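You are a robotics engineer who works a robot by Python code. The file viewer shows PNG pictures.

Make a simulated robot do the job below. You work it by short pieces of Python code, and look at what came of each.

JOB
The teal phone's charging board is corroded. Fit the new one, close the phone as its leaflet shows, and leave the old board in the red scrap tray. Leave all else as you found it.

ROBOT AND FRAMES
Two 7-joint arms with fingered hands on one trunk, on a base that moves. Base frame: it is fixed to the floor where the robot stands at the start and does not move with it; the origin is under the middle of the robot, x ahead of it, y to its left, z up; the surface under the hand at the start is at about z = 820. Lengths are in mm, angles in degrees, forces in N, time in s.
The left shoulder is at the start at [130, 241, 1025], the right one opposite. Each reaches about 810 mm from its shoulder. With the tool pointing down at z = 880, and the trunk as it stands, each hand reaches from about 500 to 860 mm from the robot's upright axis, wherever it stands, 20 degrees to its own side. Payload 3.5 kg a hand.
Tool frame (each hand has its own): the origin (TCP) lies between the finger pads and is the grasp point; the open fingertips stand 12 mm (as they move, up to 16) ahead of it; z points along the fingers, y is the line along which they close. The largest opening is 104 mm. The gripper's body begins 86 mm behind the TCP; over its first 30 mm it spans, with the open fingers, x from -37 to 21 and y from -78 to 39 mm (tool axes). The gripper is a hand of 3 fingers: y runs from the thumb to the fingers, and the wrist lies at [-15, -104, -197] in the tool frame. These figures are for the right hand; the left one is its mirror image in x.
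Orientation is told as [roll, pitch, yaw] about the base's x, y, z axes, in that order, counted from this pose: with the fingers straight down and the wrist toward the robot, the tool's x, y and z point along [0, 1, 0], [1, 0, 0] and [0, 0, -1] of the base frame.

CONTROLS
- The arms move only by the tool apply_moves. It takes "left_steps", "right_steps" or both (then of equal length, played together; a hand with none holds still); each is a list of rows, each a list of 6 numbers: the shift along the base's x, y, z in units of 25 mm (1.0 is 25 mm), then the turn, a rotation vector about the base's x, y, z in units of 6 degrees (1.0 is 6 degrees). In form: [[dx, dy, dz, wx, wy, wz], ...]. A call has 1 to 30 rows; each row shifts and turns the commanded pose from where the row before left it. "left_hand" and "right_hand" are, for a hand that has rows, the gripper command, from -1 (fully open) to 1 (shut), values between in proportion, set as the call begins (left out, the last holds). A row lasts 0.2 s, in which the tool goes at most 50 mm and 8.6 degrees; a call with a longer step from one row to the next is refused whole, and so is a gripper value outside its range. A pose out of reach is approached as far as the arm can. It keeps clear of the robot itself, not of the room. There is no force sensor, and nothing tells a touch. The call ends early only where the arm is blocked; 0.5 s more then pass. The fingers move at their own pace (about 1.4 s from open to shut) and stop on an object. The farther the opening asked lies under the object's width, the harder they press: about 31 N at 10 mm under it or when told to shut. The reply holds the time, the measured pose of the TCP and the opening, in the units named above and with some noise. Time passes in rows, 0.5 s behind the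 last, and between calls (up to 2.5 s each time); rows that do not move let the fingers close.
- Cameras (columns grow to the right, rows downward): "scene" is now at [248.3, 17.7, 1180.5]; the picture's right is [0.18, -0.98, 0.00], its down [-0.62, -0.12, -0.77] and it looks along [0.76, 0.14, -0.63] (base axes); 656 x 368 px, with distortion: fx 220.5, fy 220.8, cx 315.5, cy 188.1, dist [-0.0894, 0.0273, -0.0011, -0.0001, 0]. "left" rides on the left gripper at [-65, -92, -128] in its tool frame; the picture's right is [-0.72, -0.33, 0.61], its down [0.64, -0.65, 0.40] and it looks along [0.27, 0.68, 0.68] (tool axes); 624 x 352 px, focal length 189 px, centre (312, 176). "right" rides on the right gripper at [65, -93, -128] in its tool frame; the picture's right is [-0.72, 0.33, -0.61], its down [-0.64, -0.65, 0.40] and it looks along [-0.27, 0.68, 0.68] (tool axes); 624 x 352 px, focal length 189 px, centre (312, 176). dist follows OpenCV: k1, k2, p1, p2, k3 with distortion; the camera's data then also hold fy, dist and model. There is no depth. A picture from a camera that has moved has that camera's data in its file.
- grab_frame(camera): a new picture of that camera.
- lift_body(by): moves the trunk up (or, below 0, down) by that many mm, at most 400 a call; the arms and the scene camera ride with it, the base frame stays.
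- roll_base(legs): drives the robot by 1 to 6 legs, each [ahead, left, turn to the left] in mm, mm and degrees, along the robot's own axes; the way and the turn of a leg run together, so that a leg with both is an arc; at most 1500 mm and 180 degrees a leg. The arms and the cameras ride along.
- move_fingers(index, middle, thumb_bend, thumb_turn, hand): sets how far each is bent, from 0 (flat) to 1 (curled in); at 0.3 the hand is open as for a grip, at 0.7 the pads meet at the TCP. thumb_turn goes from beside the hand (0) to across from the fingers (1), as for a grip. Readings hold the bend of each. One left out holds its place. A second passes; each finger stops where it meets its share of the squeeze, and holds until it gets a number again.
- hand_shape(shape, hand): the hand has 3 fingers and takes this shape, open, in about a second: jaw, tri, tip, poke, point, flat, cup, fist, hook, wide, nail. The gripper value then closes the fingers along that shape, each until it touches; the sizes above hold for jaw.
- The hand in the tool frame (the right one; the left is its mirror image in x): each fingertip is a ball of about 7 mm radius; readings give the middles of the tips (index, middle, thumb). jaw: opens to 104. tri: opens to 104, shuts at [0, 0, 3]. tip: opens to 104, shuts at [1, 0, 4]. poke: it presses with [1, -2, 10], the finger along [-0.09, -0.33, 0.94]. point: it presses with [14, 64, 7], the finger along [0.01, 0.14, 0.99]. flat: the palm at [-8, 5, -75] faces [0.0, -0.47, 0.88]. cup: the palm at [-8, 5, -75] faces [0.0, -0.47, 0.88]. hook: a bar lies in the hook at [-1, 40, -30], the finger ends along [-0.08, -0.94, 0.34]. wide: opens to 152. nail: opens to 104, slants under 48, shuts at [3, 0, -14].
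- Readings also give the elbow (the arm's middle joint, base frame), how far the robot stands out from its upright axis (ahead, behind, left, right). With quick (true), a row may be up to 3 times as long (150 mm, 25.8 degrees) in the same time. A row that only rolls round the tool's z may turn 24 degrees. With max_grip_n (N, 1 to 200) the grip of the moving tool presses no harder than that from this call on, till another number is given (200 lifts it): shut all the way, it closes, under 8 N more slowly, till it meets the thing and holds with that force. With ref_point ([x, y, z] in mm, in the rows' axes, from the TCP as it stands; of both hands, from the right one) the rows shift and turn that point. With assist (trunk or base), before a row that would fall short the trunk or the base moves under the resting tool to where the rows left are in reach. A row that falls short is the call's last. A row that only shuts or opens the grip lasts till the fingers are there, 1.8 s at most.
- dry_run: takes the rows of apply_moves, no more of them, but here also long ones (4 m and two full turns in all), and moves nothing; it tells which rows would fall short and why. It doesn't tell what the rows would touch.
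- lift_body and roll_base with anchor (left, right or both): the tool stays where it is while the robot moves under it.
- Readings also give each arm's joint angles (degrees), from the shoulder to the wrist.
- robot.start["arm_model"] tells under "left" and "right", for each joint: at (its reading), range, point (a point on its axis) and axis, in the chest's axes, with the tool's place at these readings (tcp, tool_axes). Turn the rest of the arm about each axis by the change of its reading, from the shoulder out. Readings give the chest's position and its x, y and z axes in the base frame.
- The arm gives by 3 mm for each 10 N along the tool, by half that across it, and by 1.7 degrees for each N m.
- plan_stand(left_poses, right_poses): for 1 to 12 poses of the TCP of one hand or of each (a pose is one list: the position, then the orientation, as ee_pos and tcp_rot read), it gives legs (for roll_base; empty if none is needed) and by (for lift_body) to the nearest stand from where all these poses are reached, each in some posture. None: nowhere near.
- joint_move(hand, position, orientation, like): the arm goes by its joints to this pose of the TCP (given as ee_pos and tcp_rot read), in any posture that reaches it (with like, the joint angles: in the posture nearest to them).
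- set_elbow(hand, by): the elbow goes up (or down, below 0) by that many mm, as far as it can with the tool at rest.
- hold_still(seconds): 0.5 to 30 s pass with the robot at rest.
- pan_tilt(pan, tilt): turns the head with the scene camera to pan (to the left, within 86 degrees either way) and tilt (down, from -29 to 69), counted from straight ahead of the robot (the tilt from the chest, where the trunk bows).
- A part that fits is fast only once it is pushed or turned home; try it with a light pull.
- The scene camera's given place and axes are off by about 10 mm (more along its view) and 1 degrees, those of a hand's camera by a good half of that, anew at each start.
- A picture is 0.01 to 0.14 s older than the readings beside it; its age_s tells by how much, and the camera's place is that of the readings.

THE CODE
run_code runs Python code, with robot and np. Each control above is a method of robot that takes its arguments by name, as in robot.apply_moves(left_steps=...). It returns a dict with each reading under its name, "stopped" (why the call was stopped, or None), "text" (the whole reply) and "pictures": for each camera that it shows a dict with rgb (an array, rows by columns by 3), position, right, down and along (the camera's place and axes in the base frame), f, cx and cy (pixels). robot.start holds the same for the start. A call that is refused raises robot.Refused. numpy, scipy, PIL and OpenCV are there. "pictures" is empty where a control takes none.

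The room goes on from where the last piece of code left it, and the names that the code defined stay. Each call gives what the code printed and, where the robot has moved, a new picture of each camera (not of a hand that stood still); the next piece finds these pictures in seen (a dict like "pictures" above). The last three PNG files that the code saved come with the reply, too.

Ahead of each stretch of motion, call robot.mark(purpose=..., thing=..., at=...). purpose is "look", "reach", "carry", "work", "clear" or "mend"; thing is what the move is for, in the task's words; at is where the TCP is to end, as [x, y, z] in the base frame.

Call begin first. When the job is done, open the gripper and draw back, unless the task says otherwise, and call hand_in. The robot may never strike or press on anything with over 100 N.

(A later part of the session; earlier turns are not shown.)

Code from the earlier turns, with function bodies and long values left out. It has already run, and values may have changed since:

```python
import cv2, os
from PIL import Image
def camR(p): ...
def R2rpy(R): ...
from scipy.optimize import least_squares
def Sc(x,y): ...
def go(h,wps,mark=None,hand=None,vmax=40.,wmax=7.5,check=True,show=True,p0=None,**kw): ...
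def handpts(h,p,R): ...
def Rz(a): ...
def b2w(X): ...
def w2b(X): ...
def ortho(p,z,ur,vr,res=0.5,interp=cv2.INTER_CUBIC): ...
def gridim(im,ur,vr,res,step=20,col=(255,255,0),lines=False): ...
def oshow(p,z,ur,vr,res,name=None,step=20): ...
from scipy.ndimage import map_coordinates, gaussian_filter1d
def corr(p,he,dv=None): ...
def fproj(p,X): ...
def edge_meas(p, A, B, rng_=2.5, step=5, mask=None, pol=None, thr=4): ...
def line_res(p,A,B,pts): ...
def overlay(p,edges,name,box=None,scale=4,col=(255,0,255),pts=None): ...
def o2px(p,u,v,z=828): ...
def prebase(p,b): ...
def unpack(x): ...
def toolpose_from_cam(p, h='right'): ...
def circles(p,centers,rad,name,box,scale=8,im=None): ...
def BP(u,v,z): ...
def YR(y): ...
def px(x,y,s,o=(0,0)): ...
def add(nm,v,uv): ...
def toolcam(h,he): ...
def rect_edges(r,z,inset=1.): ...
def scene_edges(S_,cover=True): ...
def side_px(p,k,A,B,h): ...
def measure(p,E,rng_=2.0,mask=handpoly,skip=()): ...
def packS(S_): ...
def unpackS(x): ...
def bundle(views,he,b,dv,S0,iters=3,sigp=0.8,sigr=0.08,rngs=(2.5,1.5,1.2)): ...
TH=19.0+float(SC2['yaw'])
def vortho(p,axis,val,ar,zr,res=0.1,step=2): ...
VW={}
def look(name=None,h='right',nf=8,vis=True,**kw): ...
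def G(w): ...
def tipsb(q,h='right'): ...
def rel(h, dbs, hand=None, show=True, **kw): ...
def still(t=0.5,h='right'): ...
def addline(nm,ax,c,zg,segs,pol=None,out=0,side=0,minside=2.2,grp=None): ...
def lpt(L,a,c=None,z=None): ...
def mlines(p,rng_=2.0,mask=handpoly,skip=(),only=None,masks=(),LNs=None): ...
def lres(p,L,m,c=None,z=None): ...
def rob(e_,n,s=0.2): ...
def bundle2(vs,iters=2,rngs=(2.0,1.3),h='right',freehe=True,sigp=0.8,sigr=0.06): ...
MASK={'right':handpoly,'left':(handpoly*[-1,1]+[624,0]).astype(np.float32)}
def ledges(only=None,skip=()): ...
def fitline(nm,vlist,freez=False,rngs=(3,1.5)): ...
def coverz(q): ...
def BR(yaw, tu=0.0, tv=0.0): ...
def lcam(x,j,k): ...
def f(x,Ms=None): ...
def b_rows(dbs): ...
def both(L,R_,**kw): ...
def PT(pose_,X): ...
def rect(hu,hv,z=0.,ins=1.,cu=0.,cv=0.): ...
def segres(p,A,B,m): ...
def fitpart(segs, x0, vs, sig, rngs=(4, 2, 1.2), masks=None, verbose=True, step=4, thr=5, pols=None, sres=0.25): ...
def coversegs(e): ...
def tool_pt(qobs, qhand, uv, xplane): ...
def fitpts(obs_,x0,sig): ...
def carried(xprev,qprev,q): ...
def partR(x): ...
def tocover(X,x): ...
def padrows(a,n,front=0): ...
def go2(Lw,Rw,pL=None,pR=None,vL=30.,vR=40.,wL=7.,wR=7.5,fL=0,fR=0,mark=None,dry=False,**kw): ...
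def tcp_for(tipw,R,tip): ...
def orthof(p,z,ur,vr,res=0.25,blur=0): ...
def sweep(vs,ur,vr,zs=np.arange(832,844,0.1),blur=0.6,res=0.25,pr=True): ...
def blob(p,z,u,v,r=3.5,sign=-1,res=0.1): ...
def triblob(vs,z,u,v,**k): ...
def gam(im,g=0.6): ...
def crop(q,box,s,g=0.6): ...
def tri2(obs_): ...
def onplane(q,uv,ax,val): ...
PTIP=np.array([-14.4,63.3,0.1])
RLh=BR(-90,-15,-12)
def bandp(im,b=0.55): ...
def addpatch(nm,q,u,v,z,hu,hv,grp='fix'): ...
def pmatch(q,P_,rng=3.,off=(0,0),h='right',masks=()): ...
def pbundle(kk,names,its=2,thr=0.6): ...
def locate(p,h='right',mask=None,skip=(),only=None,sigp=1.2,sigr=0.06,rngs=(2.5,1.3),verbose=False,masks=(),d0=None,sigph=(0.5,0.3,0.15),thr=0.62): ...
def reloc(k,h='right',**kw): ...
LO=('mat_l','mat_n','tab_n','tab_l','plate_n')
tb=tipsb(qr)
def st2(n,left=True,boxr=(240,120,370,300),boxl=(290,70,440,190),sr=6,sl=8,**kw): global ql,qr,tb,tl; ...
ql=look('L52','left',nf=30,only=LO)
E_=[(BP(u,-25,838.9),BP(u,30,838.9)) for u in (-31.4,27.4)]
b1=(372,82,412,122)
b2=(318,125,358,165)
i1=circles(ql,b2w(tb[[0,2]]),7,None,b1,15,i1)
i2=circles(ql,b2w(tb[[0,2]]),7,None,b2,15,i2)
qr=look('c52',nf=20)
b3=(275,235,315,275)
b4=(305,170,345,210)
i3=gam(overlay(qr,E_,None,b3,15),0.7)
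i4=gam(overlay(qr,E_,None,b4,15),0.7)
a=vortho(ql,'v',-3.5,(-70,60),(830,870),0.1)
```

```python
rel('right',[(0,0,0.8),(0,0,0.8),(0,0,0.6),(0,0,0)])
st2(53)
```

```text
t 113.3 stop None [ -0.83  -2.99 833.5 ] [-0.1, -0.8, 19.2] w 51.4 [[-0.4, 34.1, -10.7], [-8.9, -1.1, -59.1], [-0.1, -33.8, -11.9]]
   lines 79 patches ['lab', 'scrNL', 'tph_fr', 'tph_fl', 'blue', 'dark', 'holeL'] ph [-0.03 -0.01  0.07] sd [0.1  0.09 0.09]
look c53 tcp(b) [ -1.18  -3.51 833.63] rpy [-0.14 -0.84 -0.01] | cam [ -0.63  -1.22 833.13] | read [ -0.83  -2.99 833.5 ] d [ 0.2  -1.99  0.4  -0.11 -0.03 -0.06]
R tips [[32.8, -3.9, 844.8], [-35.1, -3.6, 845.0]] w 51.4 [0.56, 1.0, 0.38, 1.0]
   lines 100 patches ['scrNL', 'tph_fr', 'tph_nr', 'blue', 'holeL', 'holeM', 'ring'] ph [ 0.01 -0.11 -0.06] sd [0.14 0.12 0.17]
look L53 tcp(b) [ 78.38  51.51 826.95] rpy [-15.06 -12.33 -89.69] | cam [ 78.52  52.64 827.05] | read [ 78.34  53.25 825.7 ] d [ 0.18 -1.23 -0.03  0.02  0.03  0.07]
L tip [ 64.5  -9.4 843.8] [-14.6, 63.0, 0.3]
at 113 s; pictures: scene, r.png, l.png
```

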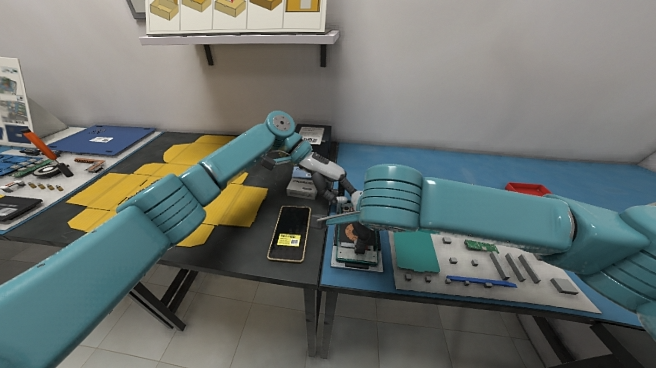

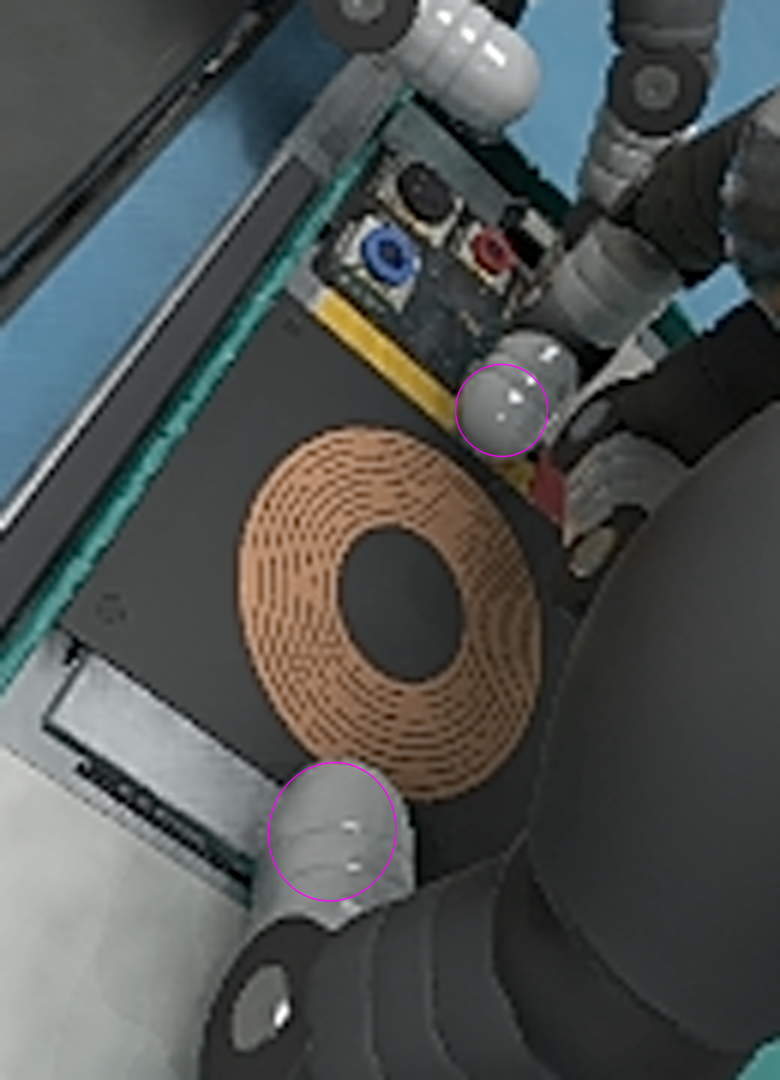

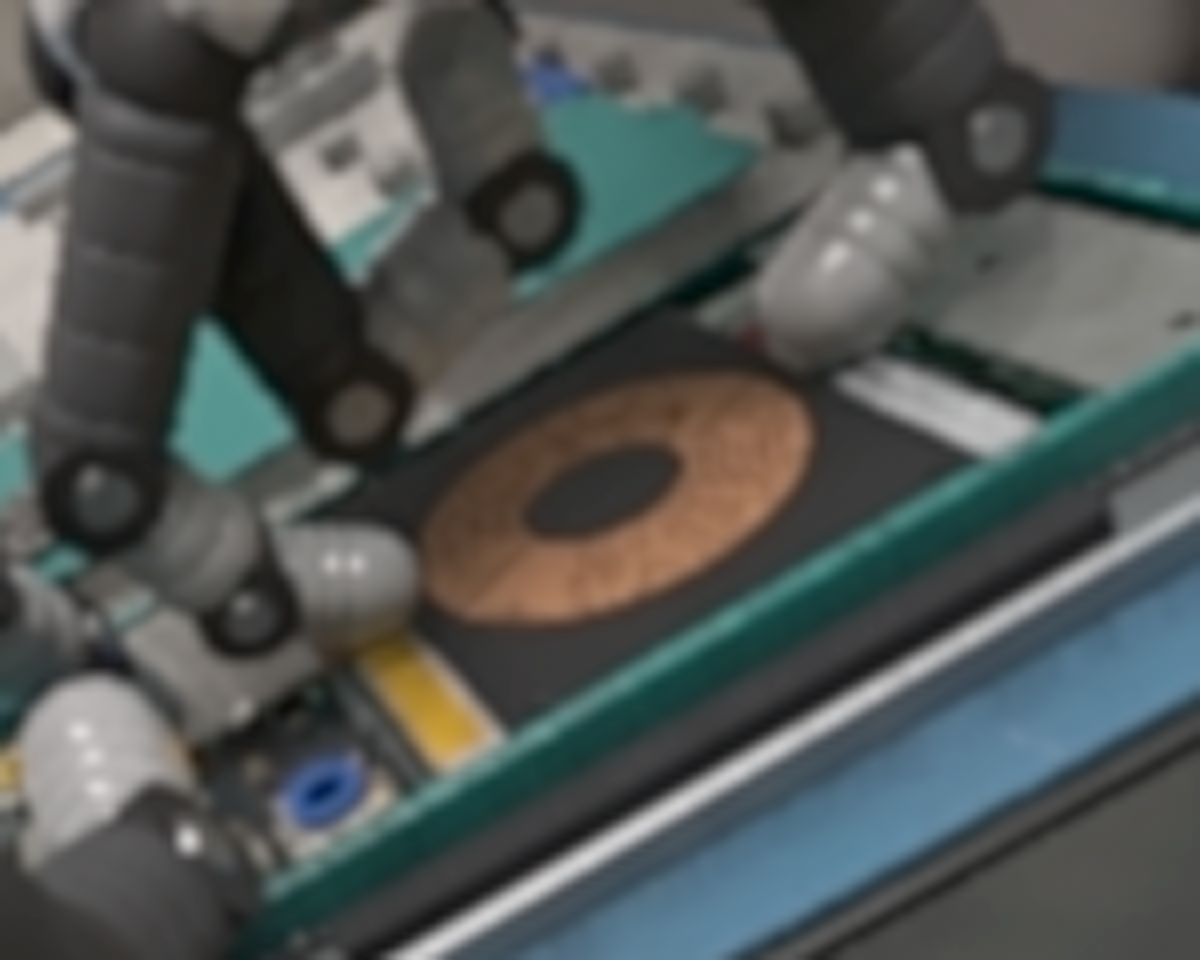

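```python
rel('right',[(0,0,0.8),(0,0,1),(0,0,1),(0,0,1.1),(0,0,1.1)])
st2(54)
```

```text
t 114.8 stop None [ -1.97  -2.91 836.5 ] [-0.1, -0.8, 19.2] w 15.9 [[3.1, 14.3, -14.3], [-8.7, -3.3, -47.8], [2.6, -17.3, -14.2]]
   lines 78 patches ['lab', 'scrNL', 'tph_fr', 'tph_fl', 'blue', 'dark', 'holeL'] ph [-0.04  0.14  0.11] sd [0.11 0.1  0.1 ]
look c54 tcp(b) [ -2.32  -3.45 837.39] rpy [-0.16 -0.87 -0.01] | cam [ -2.48  -2.3  838.43] | read [ -1.97  -2.91 836.5 ] d [ 0.61 -0.79 -1.04 -0.05  0.02 -0.08]
R tips [[11.8, -0.3, 851.9], [-19.8, -0.8, 851.3]] w 15.9 [0.73, 0.94, 0.5, 1.0]
   lines 99 patches ['scrNL', 'tph_fr', 'tph_nr', 'blue', 'holeL', 'holeM'] ph [ 0.53 -0.2  -0.03] sd [0.14 0.12 0.17]
look L54 tcp(b) [ 79.03  51.39 827.02] rpy [-15.09 -12.4  -89.67] | cam [ 80.2   52.53 825.6 ] | read [ 79.03  53.11 825.4 ] d [-0.8  -1.6   1.5   0.05  0.    0.04]
L tip [ 65.6  -8.3 843.1] [-14.1, 61.7, 0.8]
at 115 s; pictures: scene, right, r.png, l.png
```

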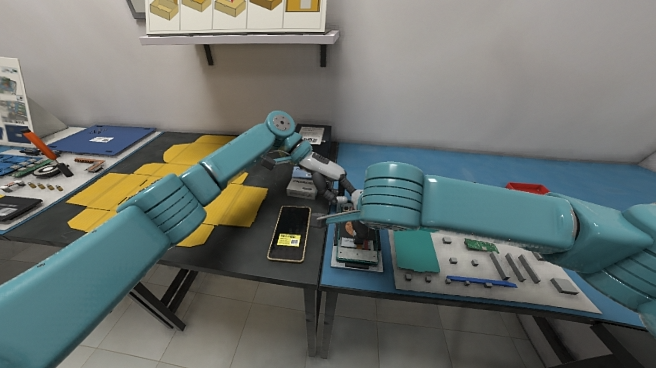

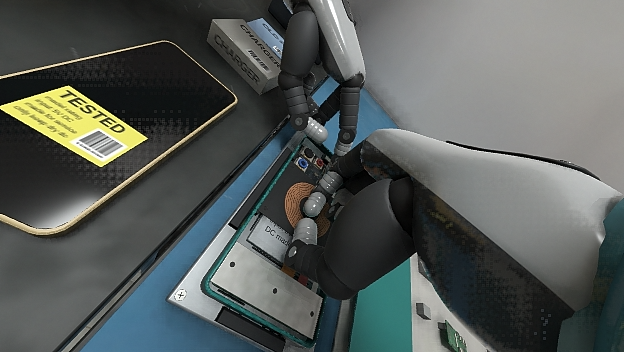

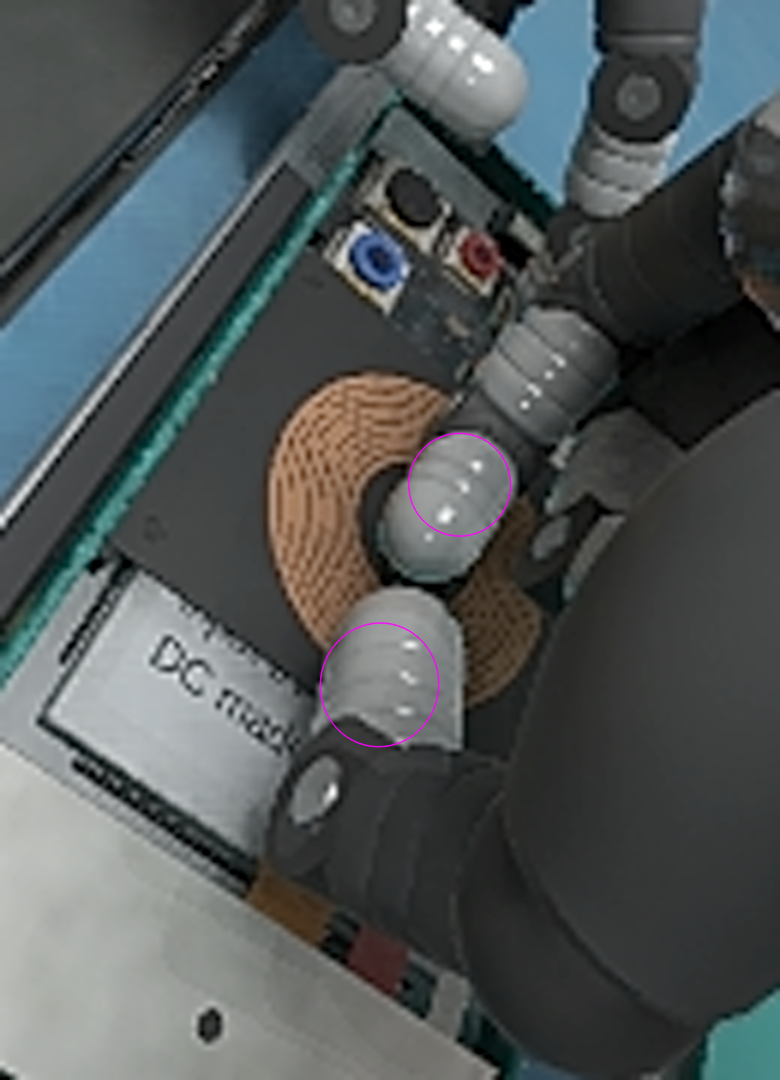

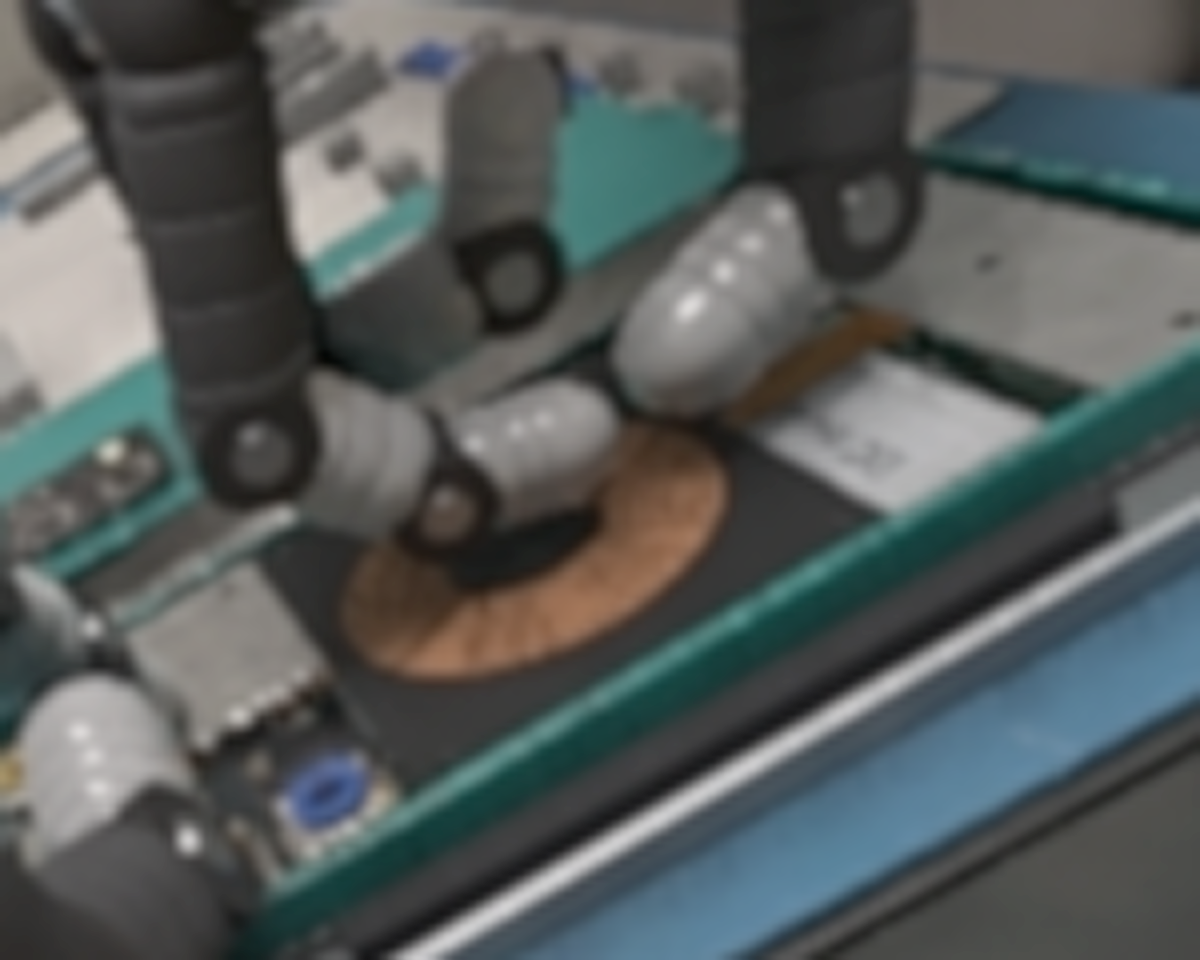

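```python
PSKIP=['ring']
a=oshow(qr,838.5,(-85,105),(-55,45),0.15,None,10);b=oshow(ql,838.5,(-85,105),(-55,45),0.15,None,10)
Image.fromarray(gam(np.hstack([a,b]),0.7)).save('a.png')
def circ(r,cu=0,cv=0,z=0,n=16,a0=0,a1=360):
    t=np.radians(np.linspace(a0,a1,n+1));rr=r/np.cos(np.radians((a1-a0)/n/2))*0.5+r*0.5
    P_=[(cu+rr*np.cos(a),cv+rr*np.sin(a),z) for a in t];return list(zip(P_[:-1],P_[1:]))
coilsegs=lambda e: rect(e[0],e[1],0,2)+circ(e[2],z=e[3],n=20)
xc0,W_=fitpart(coilsegs,[-2,-4,838.8,0,0,0,29.4,37.3,25.2,0.2],[VW['c46'],VW['c48'],VW['c49']],[1,1,1,.2,.2,.2,1,.3,1,.3],masks=[MASK['right']]*3,rngs=(1.5,1.2))
COIL0=xc0.copy();COILS=coilsegs(xc0[6:])
xco,W_=fitpart(COILS,[9.5,-4,838.5,0,0,0],[qr,ql],[2,1,1,1,1,1],masks=[MASK['right'],MASK['left']],rngs=(3,2,1.2))
overlay(qr,W_,'r.png',(230,130,370,290),7);
```

```text
fit [ -1.67  -3.91 838.47   0.13   0.02  -0.17  30.02  37.95  25.16   0.73] sd [0.09 0.06 0.18 0.15 0.17 0.13 0.07 0.09 0.05 0.12]
    {0: (0.04, 14), 1: (-0.07, 12), 2: (1.14, 11), 3: (-1.02, 10), 4: (0.18, 1), 5: (0.1, 1), 6: (-0.03, 1), 7: (0.03, 1), 8: (0.03, 1), 9: (0.06, 1), 10: (-0.09, 1), 11: (-0.1, 1), 12: (-0.05, 1), 13: (0.05, 1), 14: (0.05, 1), 15: (-0.08, 1), 16: (0.0, 1), 17: (0.05, 1), 18: (-0.0, 1), 19: (-0.18, 1), 20: (0.03, 1), 21: (0.0, 1), 22: (0.07, 1), 23: (0.2, 1)}
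    {0: (0.0, 14), 1: (-0.01, 15), 3: (-0.01, 14), 4: (0.01, 1), 5: (0.04, 1), 6: (0.24, 1), 7: (0.06, 1), 8: (0.04, 1), 9: (-0.02, 1), 10: (0.09, 1), 11: (0.0, 2), 12: (-0.1, 2), 13: (-0.01, 1), 14: (-0.14, 1), 19: (0.03, 1), 20: (0.29, 1), 21: (-0.0, 1), 22: (-0.04, 1), 23: (-0.0, 1)}
    {0: (-0.09, 14), 1: (-0.04, 14), 3: (0.0, 15), 4: (0.02, 1), 5: (0.03, 1), 6: (-0.12, 1), 7: (-0.03, 1), 8: (-0.07, 1), 9: (0.02, 1), 10: (0.05, 2), 11: (-0.01, 2), 12: (0.0, 2), 13: (-0.03, 2), 14: (-1.39, 1), 21: (0.03, 1), 22: (-0.06, 1), 23: (-0.04, 1)}
fit [ 11.04  -3.85 837.92   0.13  -0.23  -0.45] sd [0.08 0.11 0.11 0.23 0.22 0.28]
    {0: (-0.24, 13), 1: (0.49, 5), 3: (0.31, 13), 6: (-0.09, 1), 7: (0.19, 1), 8: (0.09, 1), 9: (0.11, 1), 10: (0.02, 1), 11: (-0.04, 2), 12: (-0.08, 2), 13: (-0.04, 1), 15: (0.97, 1), 22: (-0.02, 1)}
    {0: (0.06, 9), 1: (-0.5, 7), 2: (0.49, 10), 3: (0.06, 16), 4: (0.08, 1), 5: (0.27, 1), 6: (0.38, 1), 7: (0.38, 1), 8: (0.53, 1), 9: (0.58, 1), 10: (0.51, 1), 11: (0.49, 1), 12: (0.47, 1), 13: (0.24, 1), 14: (0.09, 1), 15: (0.42, 1), 17: (1.25, 1), 18: (1.42, 1), 19: (-0.57, 1), 20: (-0.39, 1), 21: (-0.02, 1), 22: (0.09, 1), 23: (0.03, 1)}
at 115 s; pictures: a.png, r.png
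```

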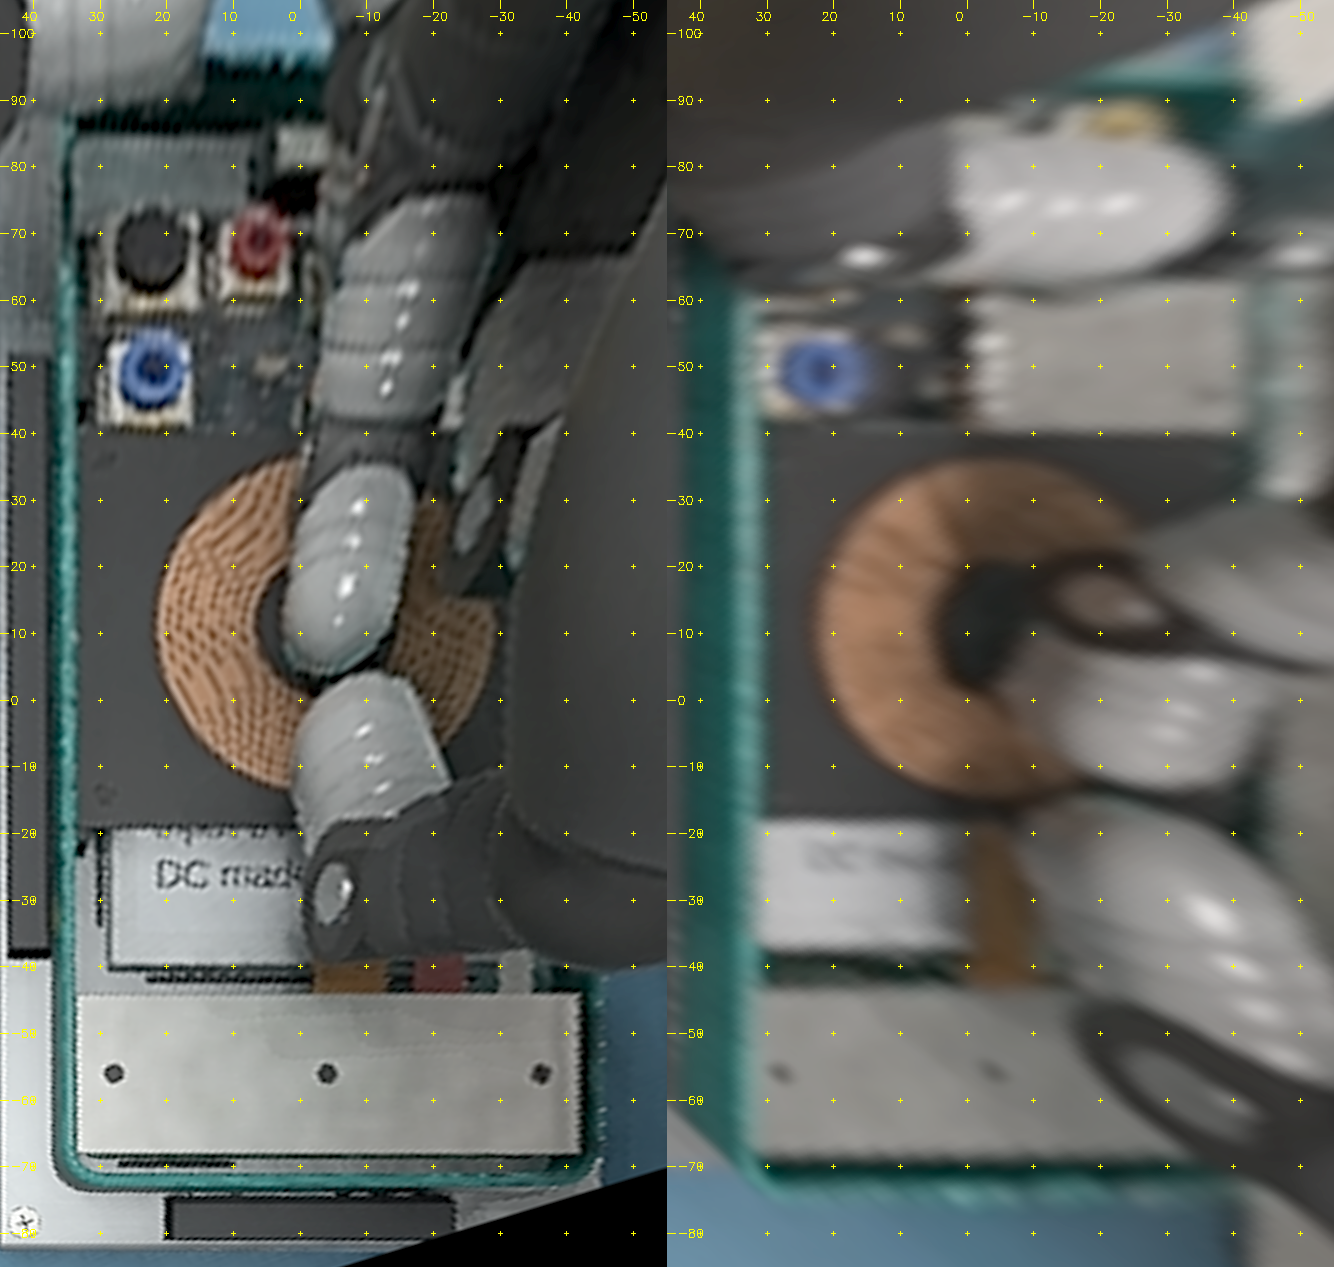

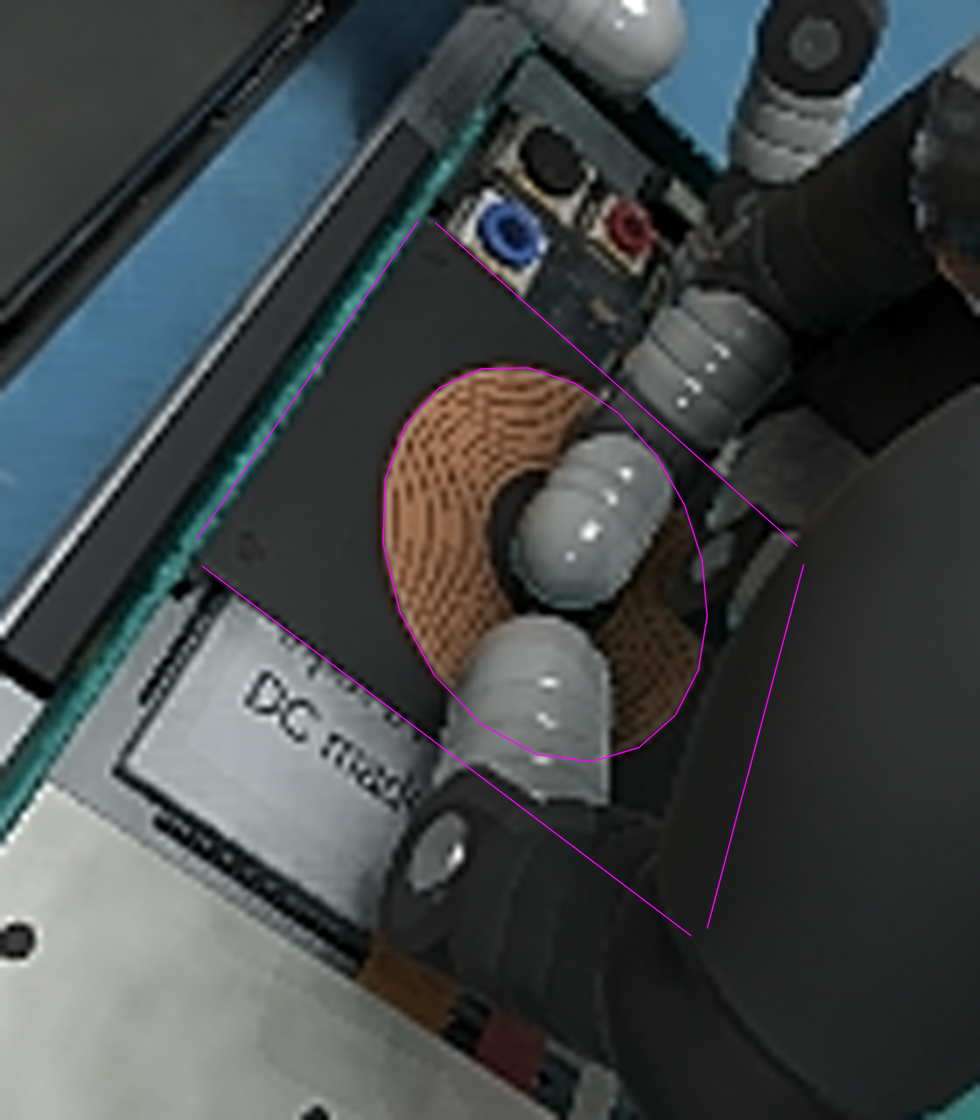

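```python
Lw=[(tcp_for(BP(68,-4,860),RLh,PTIP),RLh),(tcp_for(BP(75,55,876),RLh,PTIP),RLh)]
RN=BR(0,1.0,0)
print(R2rpy(Rz(-TH)@RN),R2rpy(Rz(-TH)@qr['Rt']))
RN=qr['Rt']
Rw=[(BP(0,-2,846),RN),(BP(12,4.3,840),RN)]
pL0=(ql['ctcp']-np.array([0,0,2.]),ql['cRt'])
go2(Lw,Rw,pL0,(qr['tcp'],qr['Rt']),vL=25,vR=7,mark=('mend','wireless coil','right'))
rel('right',[(0,0,0)],hand=G(53.3))
st2(55)
```

```text
[ 0. -1.  0.] [-0.16 -0.87 -0.01]
t 116.8 stopped None
  left [694.2, 308.8, 861.1] [-14.9, -11.5, -70.9] w 96.2 point q [96.8, 18.1, -59.3, 42.8, 112.8, -91.6, -59.3]
  right [663.0, 179.3, 838.0] [-0.2, -0.8, 19.3] w 0.0 nail q [102.9, 18.6, -83.5, 108.3, 49.4, -93.1, 83.8]
t 117.7 stop None [ 15.21   4.43 838.  ] [-0.2, -0.9, 19.3] w 53.3 [[0.2, 32.6, -10.6], [-7.6, -3.9, -46.1], [0.1, -34.1, -10.3]]
   lines 80 patches ['lab', 'tph_fr', 'tph_fl', 'blue', 'holeL'] ph [0.05 0.06 0.05] sd [0.13 0.11 0.1 ]
look c55 tcp(b) [ 14.     3.83 840.12] rpy [-0.16 -0.8   0.01] | cam [ 14.72   5.92 840.42] | read [ 15.21   4.43 838.  ] d [-0.03 -2.   -0.37 -0.09 -0.02 -0.  ]
R tips [[46.4, 4.1, 851.2], [-20.2, 4.0, 849.9]] w 53.3 [0.56, 0.93, 0.38, 1.0]
   lines 67 patches ['lab', 'lab2', 'scrNL', 'tph_fr', 'tph_fl', 'tph_nr', 'blue', 'dark', 'holeL', 'holeM'] ph [ 0.25 -0.33  0.05] sd [0.2  0.17 0.28]
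look L55 tcp(b) [ 86.29 114.22 861.33] rpy [-14.91 -11.5  -90.12] | cam [ 86.88 114.87 860.82] | read [ 87.55 116.02 861.  ] d [-0.44 -0.96  0.58  0.05 -0.    0.05]
L tip [ 72.3  54.4 876.4] [-14.1, 61.7, 0.8]
at 118 s; pictures: scene, right, left, r.png, l.png
```

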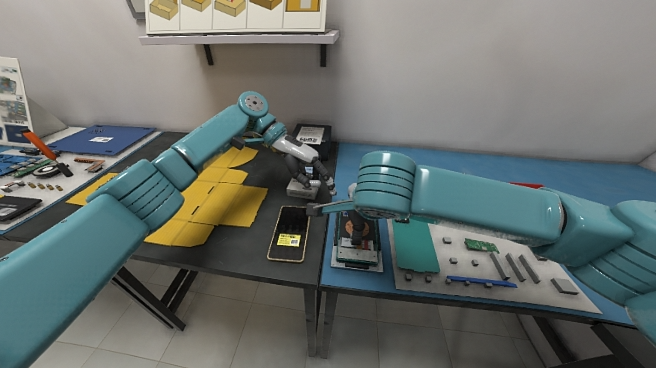

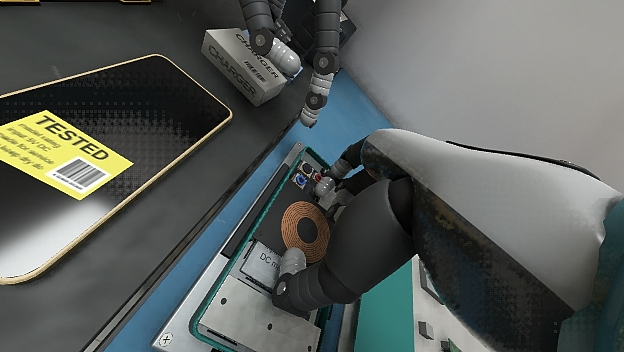

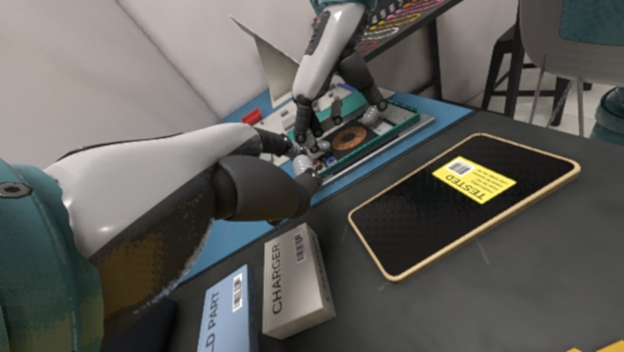

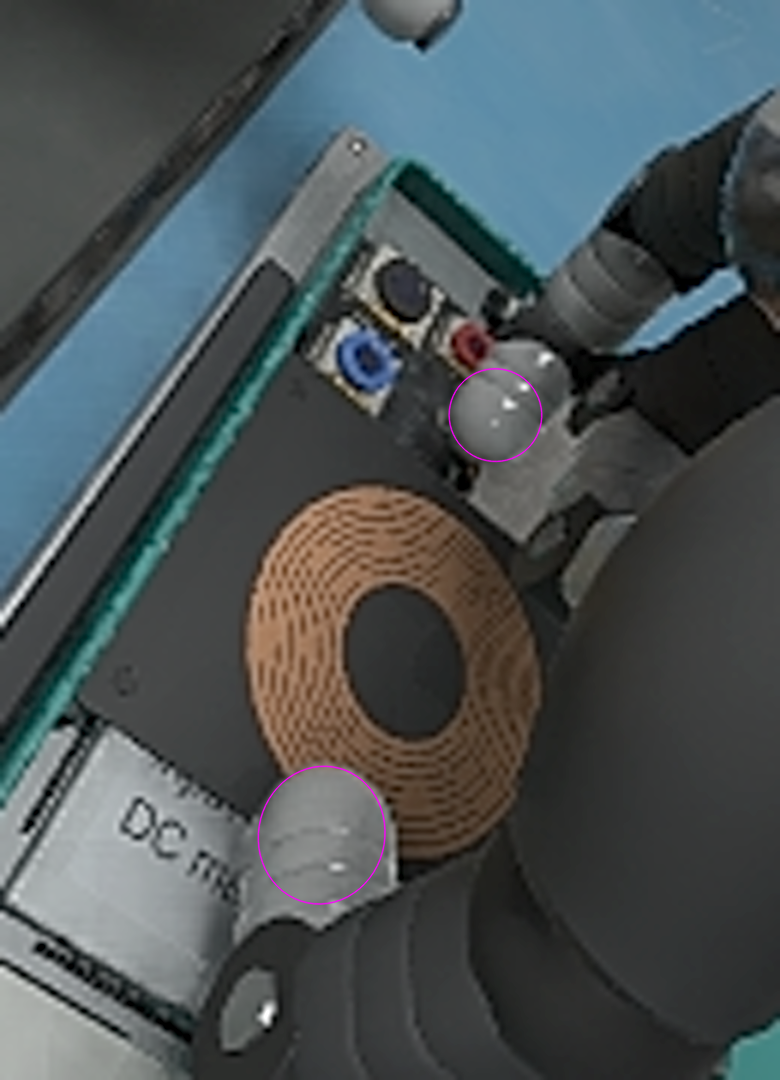

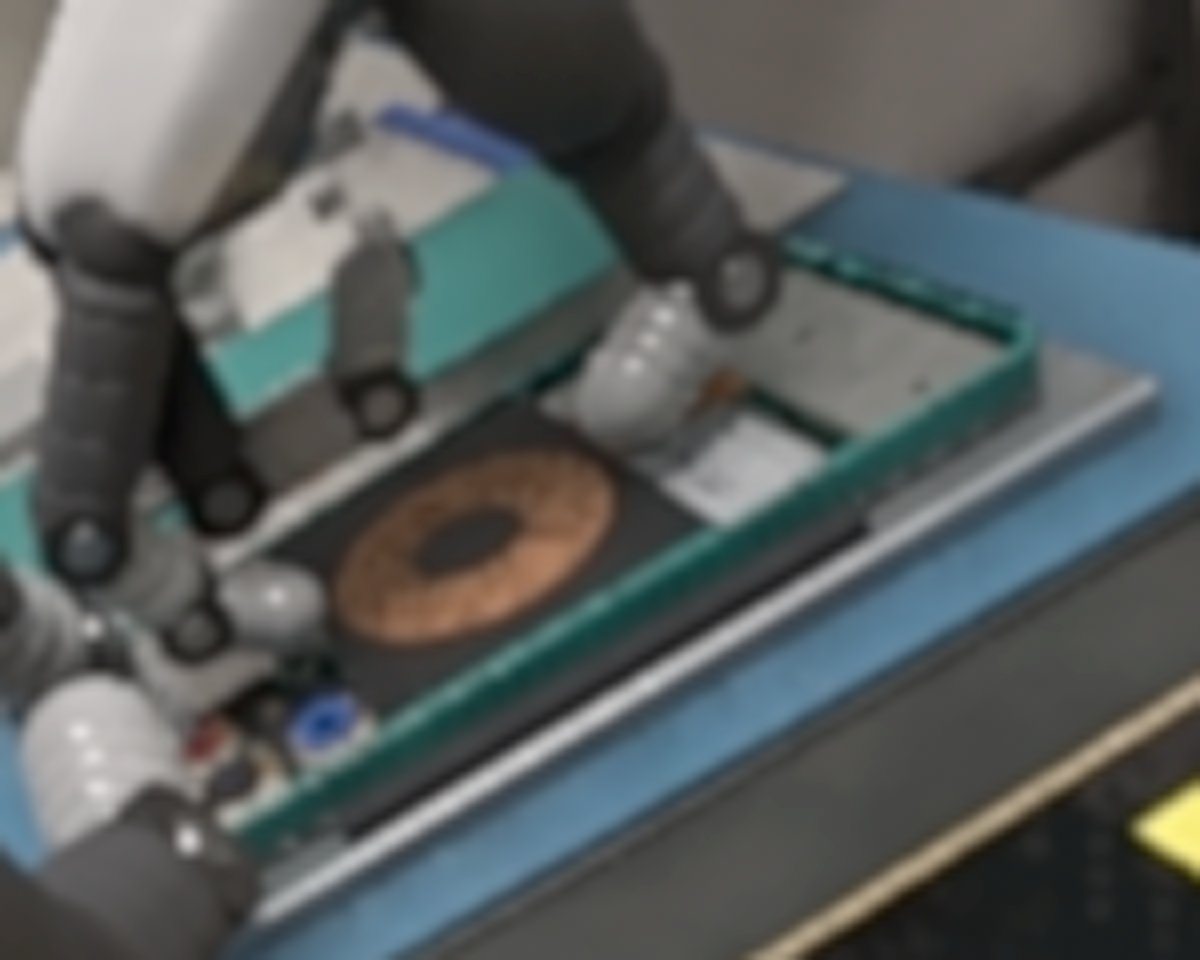

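```python
def ballfit(views,c0,r=7.,dirs=None,sig=(1.2,0.7,1.2),rng_=1.8,show=None,tipdir=None):
    # fit the ball centre (bench) to the outline on its free (distal) side
    c=np.array(c0,float)
    for it in range(3):
        ob=[]
        for q in views:
            C=b2w(c);d=C-q['position'];L=np.linalg.norm(d);d/=L;a=np.cross(d,[0.3,0.2,1]);a/=np.linalg.norm(a);b=np.cross(d,a)
            for t in np.radians(np.arange(0,360,12)):
                n_=np.cos(t)*a+np.sin(t)*b
                if n_@(Rz(TH)@tipdir[0])<0.1 or n_@(Rz(TH)@tipdir[1])>0.35: continue
                tt=np.cross(d,n_);X=C+r*n_*L/np.sqrt(L*L-r*r)
                uv=fproj(q,np.array([X,C]));nn=uv[0]-uv[1];nn/=np.linalg.norm(nn);tg=np.array([-nn[1],nn[0]])
                ds=np.arange(-rng_-1,rng_+1.01,0.25);G_=uv[0]+np.linspace(-.7,.7,3)[:,None,None]*tg+ds[None,:,None]*nn
                pr=cv2.remap(np.asarray(q['rgb'],np.float32),G_[...,0].astype(np.float32),G_[...,1].astype(np.float32),cv2.INTER_CUBIC).mean(0)
                g=np.linalg.norm(gaussian_filter1d(pr,1.5,axis=0,order=1)*4,axis=1)/1.73;i=int(np.argmax((g*np.exp(-.5*(ds/rng_)**2))[3:-3]))+3
                if g[i]<5 or not(g[i]>=g[i-1] and g[i]>=g[i+1]): continue
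                ob.append((q,uv[0]+nn*(ds[i]+0.125*(g[i-1]-g[i+1])/(g[i-1]-2*g[i]+g[i+1]-1e-9))))
        def f(x):
            o=[]
            for q,uv in ob:
                d=camR(q)@np.array([(uv[0]-q['cx'])/q['f'],(uv[1]-q['cy'])/q['f'],1]);d/=np.linalg.norm(d);w=b2w(x)-q['position']
                e=(np.linalg.norm(w-d*(w@d))-r)/(0.25 if q.get('h')=='right' else 0.45);o.append(np.sign(e)*np.sqrt(np.log1p(e*e)))
            return np.concatenate([(x-c0)/np.array(sig),np.array(o)*0.7])
        c=least_squares(f,c).x
    return c,len(ob)
def tipsfit(qr,ql=None,slant=(35,25)):
    tb=tipsb(qr);y=Rz(-TH)@qr['Rt'][:,1];z=Rz(-TH)@qr['Rt'][:,2];out=[]
    for k,sg,sl in ((0,-1,slant[0]),(2,1,slant[1])):
        s_=np.radians(sl);ax=sg*y*np.cos(s_)+z*np.sin(s_);do=-sg*y*np.sin(s_)+z*np.cos(s_)
        sig=np.maximum(np.abs(Rz(-TH)@qr['Rt'])@np.array([0.5,1.2,1.2]),0.5)
        c,n=ballfit([qr]+([ql] if ql else []),tb[k],tipdir=(ax,do),sig=sig);out.append(c)
    return np.array(out)
for a,b in [('c49','l20'),('c52','L52'),('c55','L55')]:
    print(a,tipsb(VW[a])[[0,2]].round(1).tolist(),'| both',tipsfit(VW[a],VW[b]).round(1).tolist(),'| right only',tipsfit(VW[a]).round(1).tolist())
xco,W_=fitpart(COILS,xco,[qr],[1,1,.3,.3,.3,1],masks=[MASK['right']],rngs=(2,1.2),verbose=False);print(xco)
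a=vortho(ql,'v',4,(-50,70),(830,870),0.1);Image.fromarray(a).save('b.png')
```

```text
c49 [[31.4, -7.0, 850.7], [-35.9, -7.2, 852.0]] | both [[30.1, -6.8, 850.6], [-35.4, -7.4, 851.2]] | right only [[30.7, -7.0, 850.0], [-35.8, -7.1, 851.9]]
c52 [[32.7, -3.9, 844.8], [-34.1, -2.8, 845.9]] | both [[31.8, -3.9, 844.8], [-34.6, -3.2, 845.9]] | right only [[32.1, -4.1, 844.7], [-35.2, -3.2, 846.9]]
c55 [[46.4, 4.1, 851.2], [-20.2, 4.0, 849.9]] | both [[45.4, 4.2, 851.2], [-19.9, 3.9, 850.3]] | right only [[46.2, 4.3, 850.1], [-20.0, 3.9, 850.3]]
[ 11.13  -4.03 837.94   0.19  -0.4    0.24]
at 118 s; pictures: b.png
```

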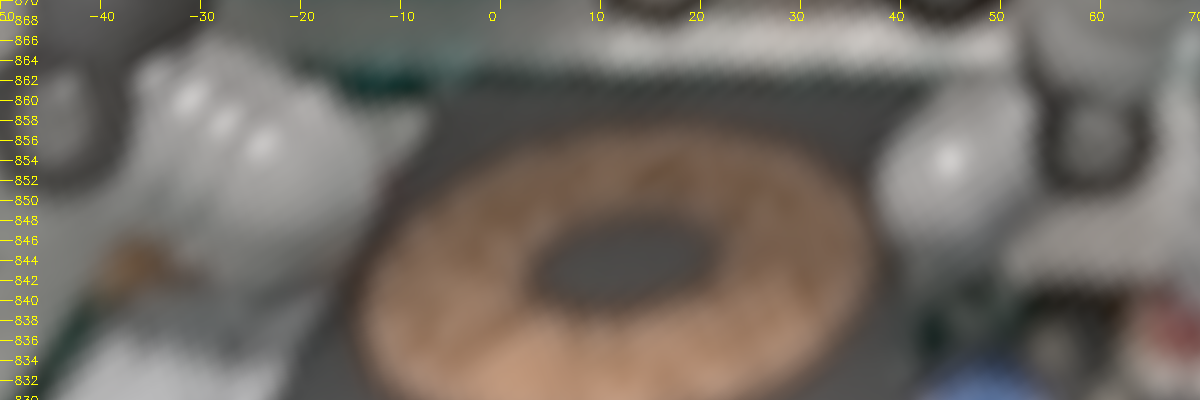

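```python
rel('right',[(-0.9,0.2,0),(-0.8,0.1,-0.5),(0,0,-1),(0,0,-1.5),(0,0,-1.6),(0,0,-1.4)],hand=G(55.2))
st2(56)
print(tipsfit(qr,ql).round(1).tolist(),tipsfit(qr).round(1).tolist(),tipsfit(VW['c48']).round(1).tolist())
a=vortho(ql,'v',4,(-50,70),(830,870),0.1);Image.fromarray(a).save('b.png')
```

```text
t 119.4 stop None [ 12.5    4.85 834.3 ] [-0.2, -0.8, 19.3] w 54.6 [[1.0, 34.1, -8.0], [-7.6, -3.9, -46.1], [-0.1, -35.2, -9.9]]
   lines 81 patches ['lab', 'tph_fr', 'tph_fl', 'holeL'] ph [ 0.29 -0.48  0.04] sd [0.12 0.09 0.09]
look c56 tcp(b) [ 11.34   4.31 835.4 ] rpy [-0.16 -0.73  0.01] | cam [ 10.78   5.68 834.52] | read [ 12.5    4.85 834.3 ] d [ 0.96 -0.99  0.83 -0.02 -0.02 -0.04]
R tips [[45.3, 5.3, 843.8], [-24.0, 4.2, 844.8]] w 54.6 [0.54, 0.93, 0.38, 1.0]
   lines 64 patches ['lab', 'lab2', 'scrNL', 'tph_fr', 'tph_fl', 'tph_nr', 'blue', 'holeL', 'holeM'] ph [ 0.25 -0.24  0.03] sd [0.21 0.18 0.28]
look L56 tcp(b) [ 86.11 114.31 861.47] rpy [-14.89 -11.53 -90.14] | cam [ 86.64 114.98 860.82] | read [ 87.27 116.12 861.  ] d [-0.37 -0.9   0.68  0.03 -0.02  0.03]
L tip [ 72.1  54.5 876.6] [-14.1, 61.7, 0.8]
[[44.3, 4.7, 845.1], [-23.6, 4.0, 845.0]] [[44.4, 4.7, 844.9], [-23.8, 4.2, 845.3]] [[32.4, -7.5, 867.1], [-36.1, -7.6, 869.1]]
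at 119 s; pictures: scene, right, r.png, l.png, b.png
```

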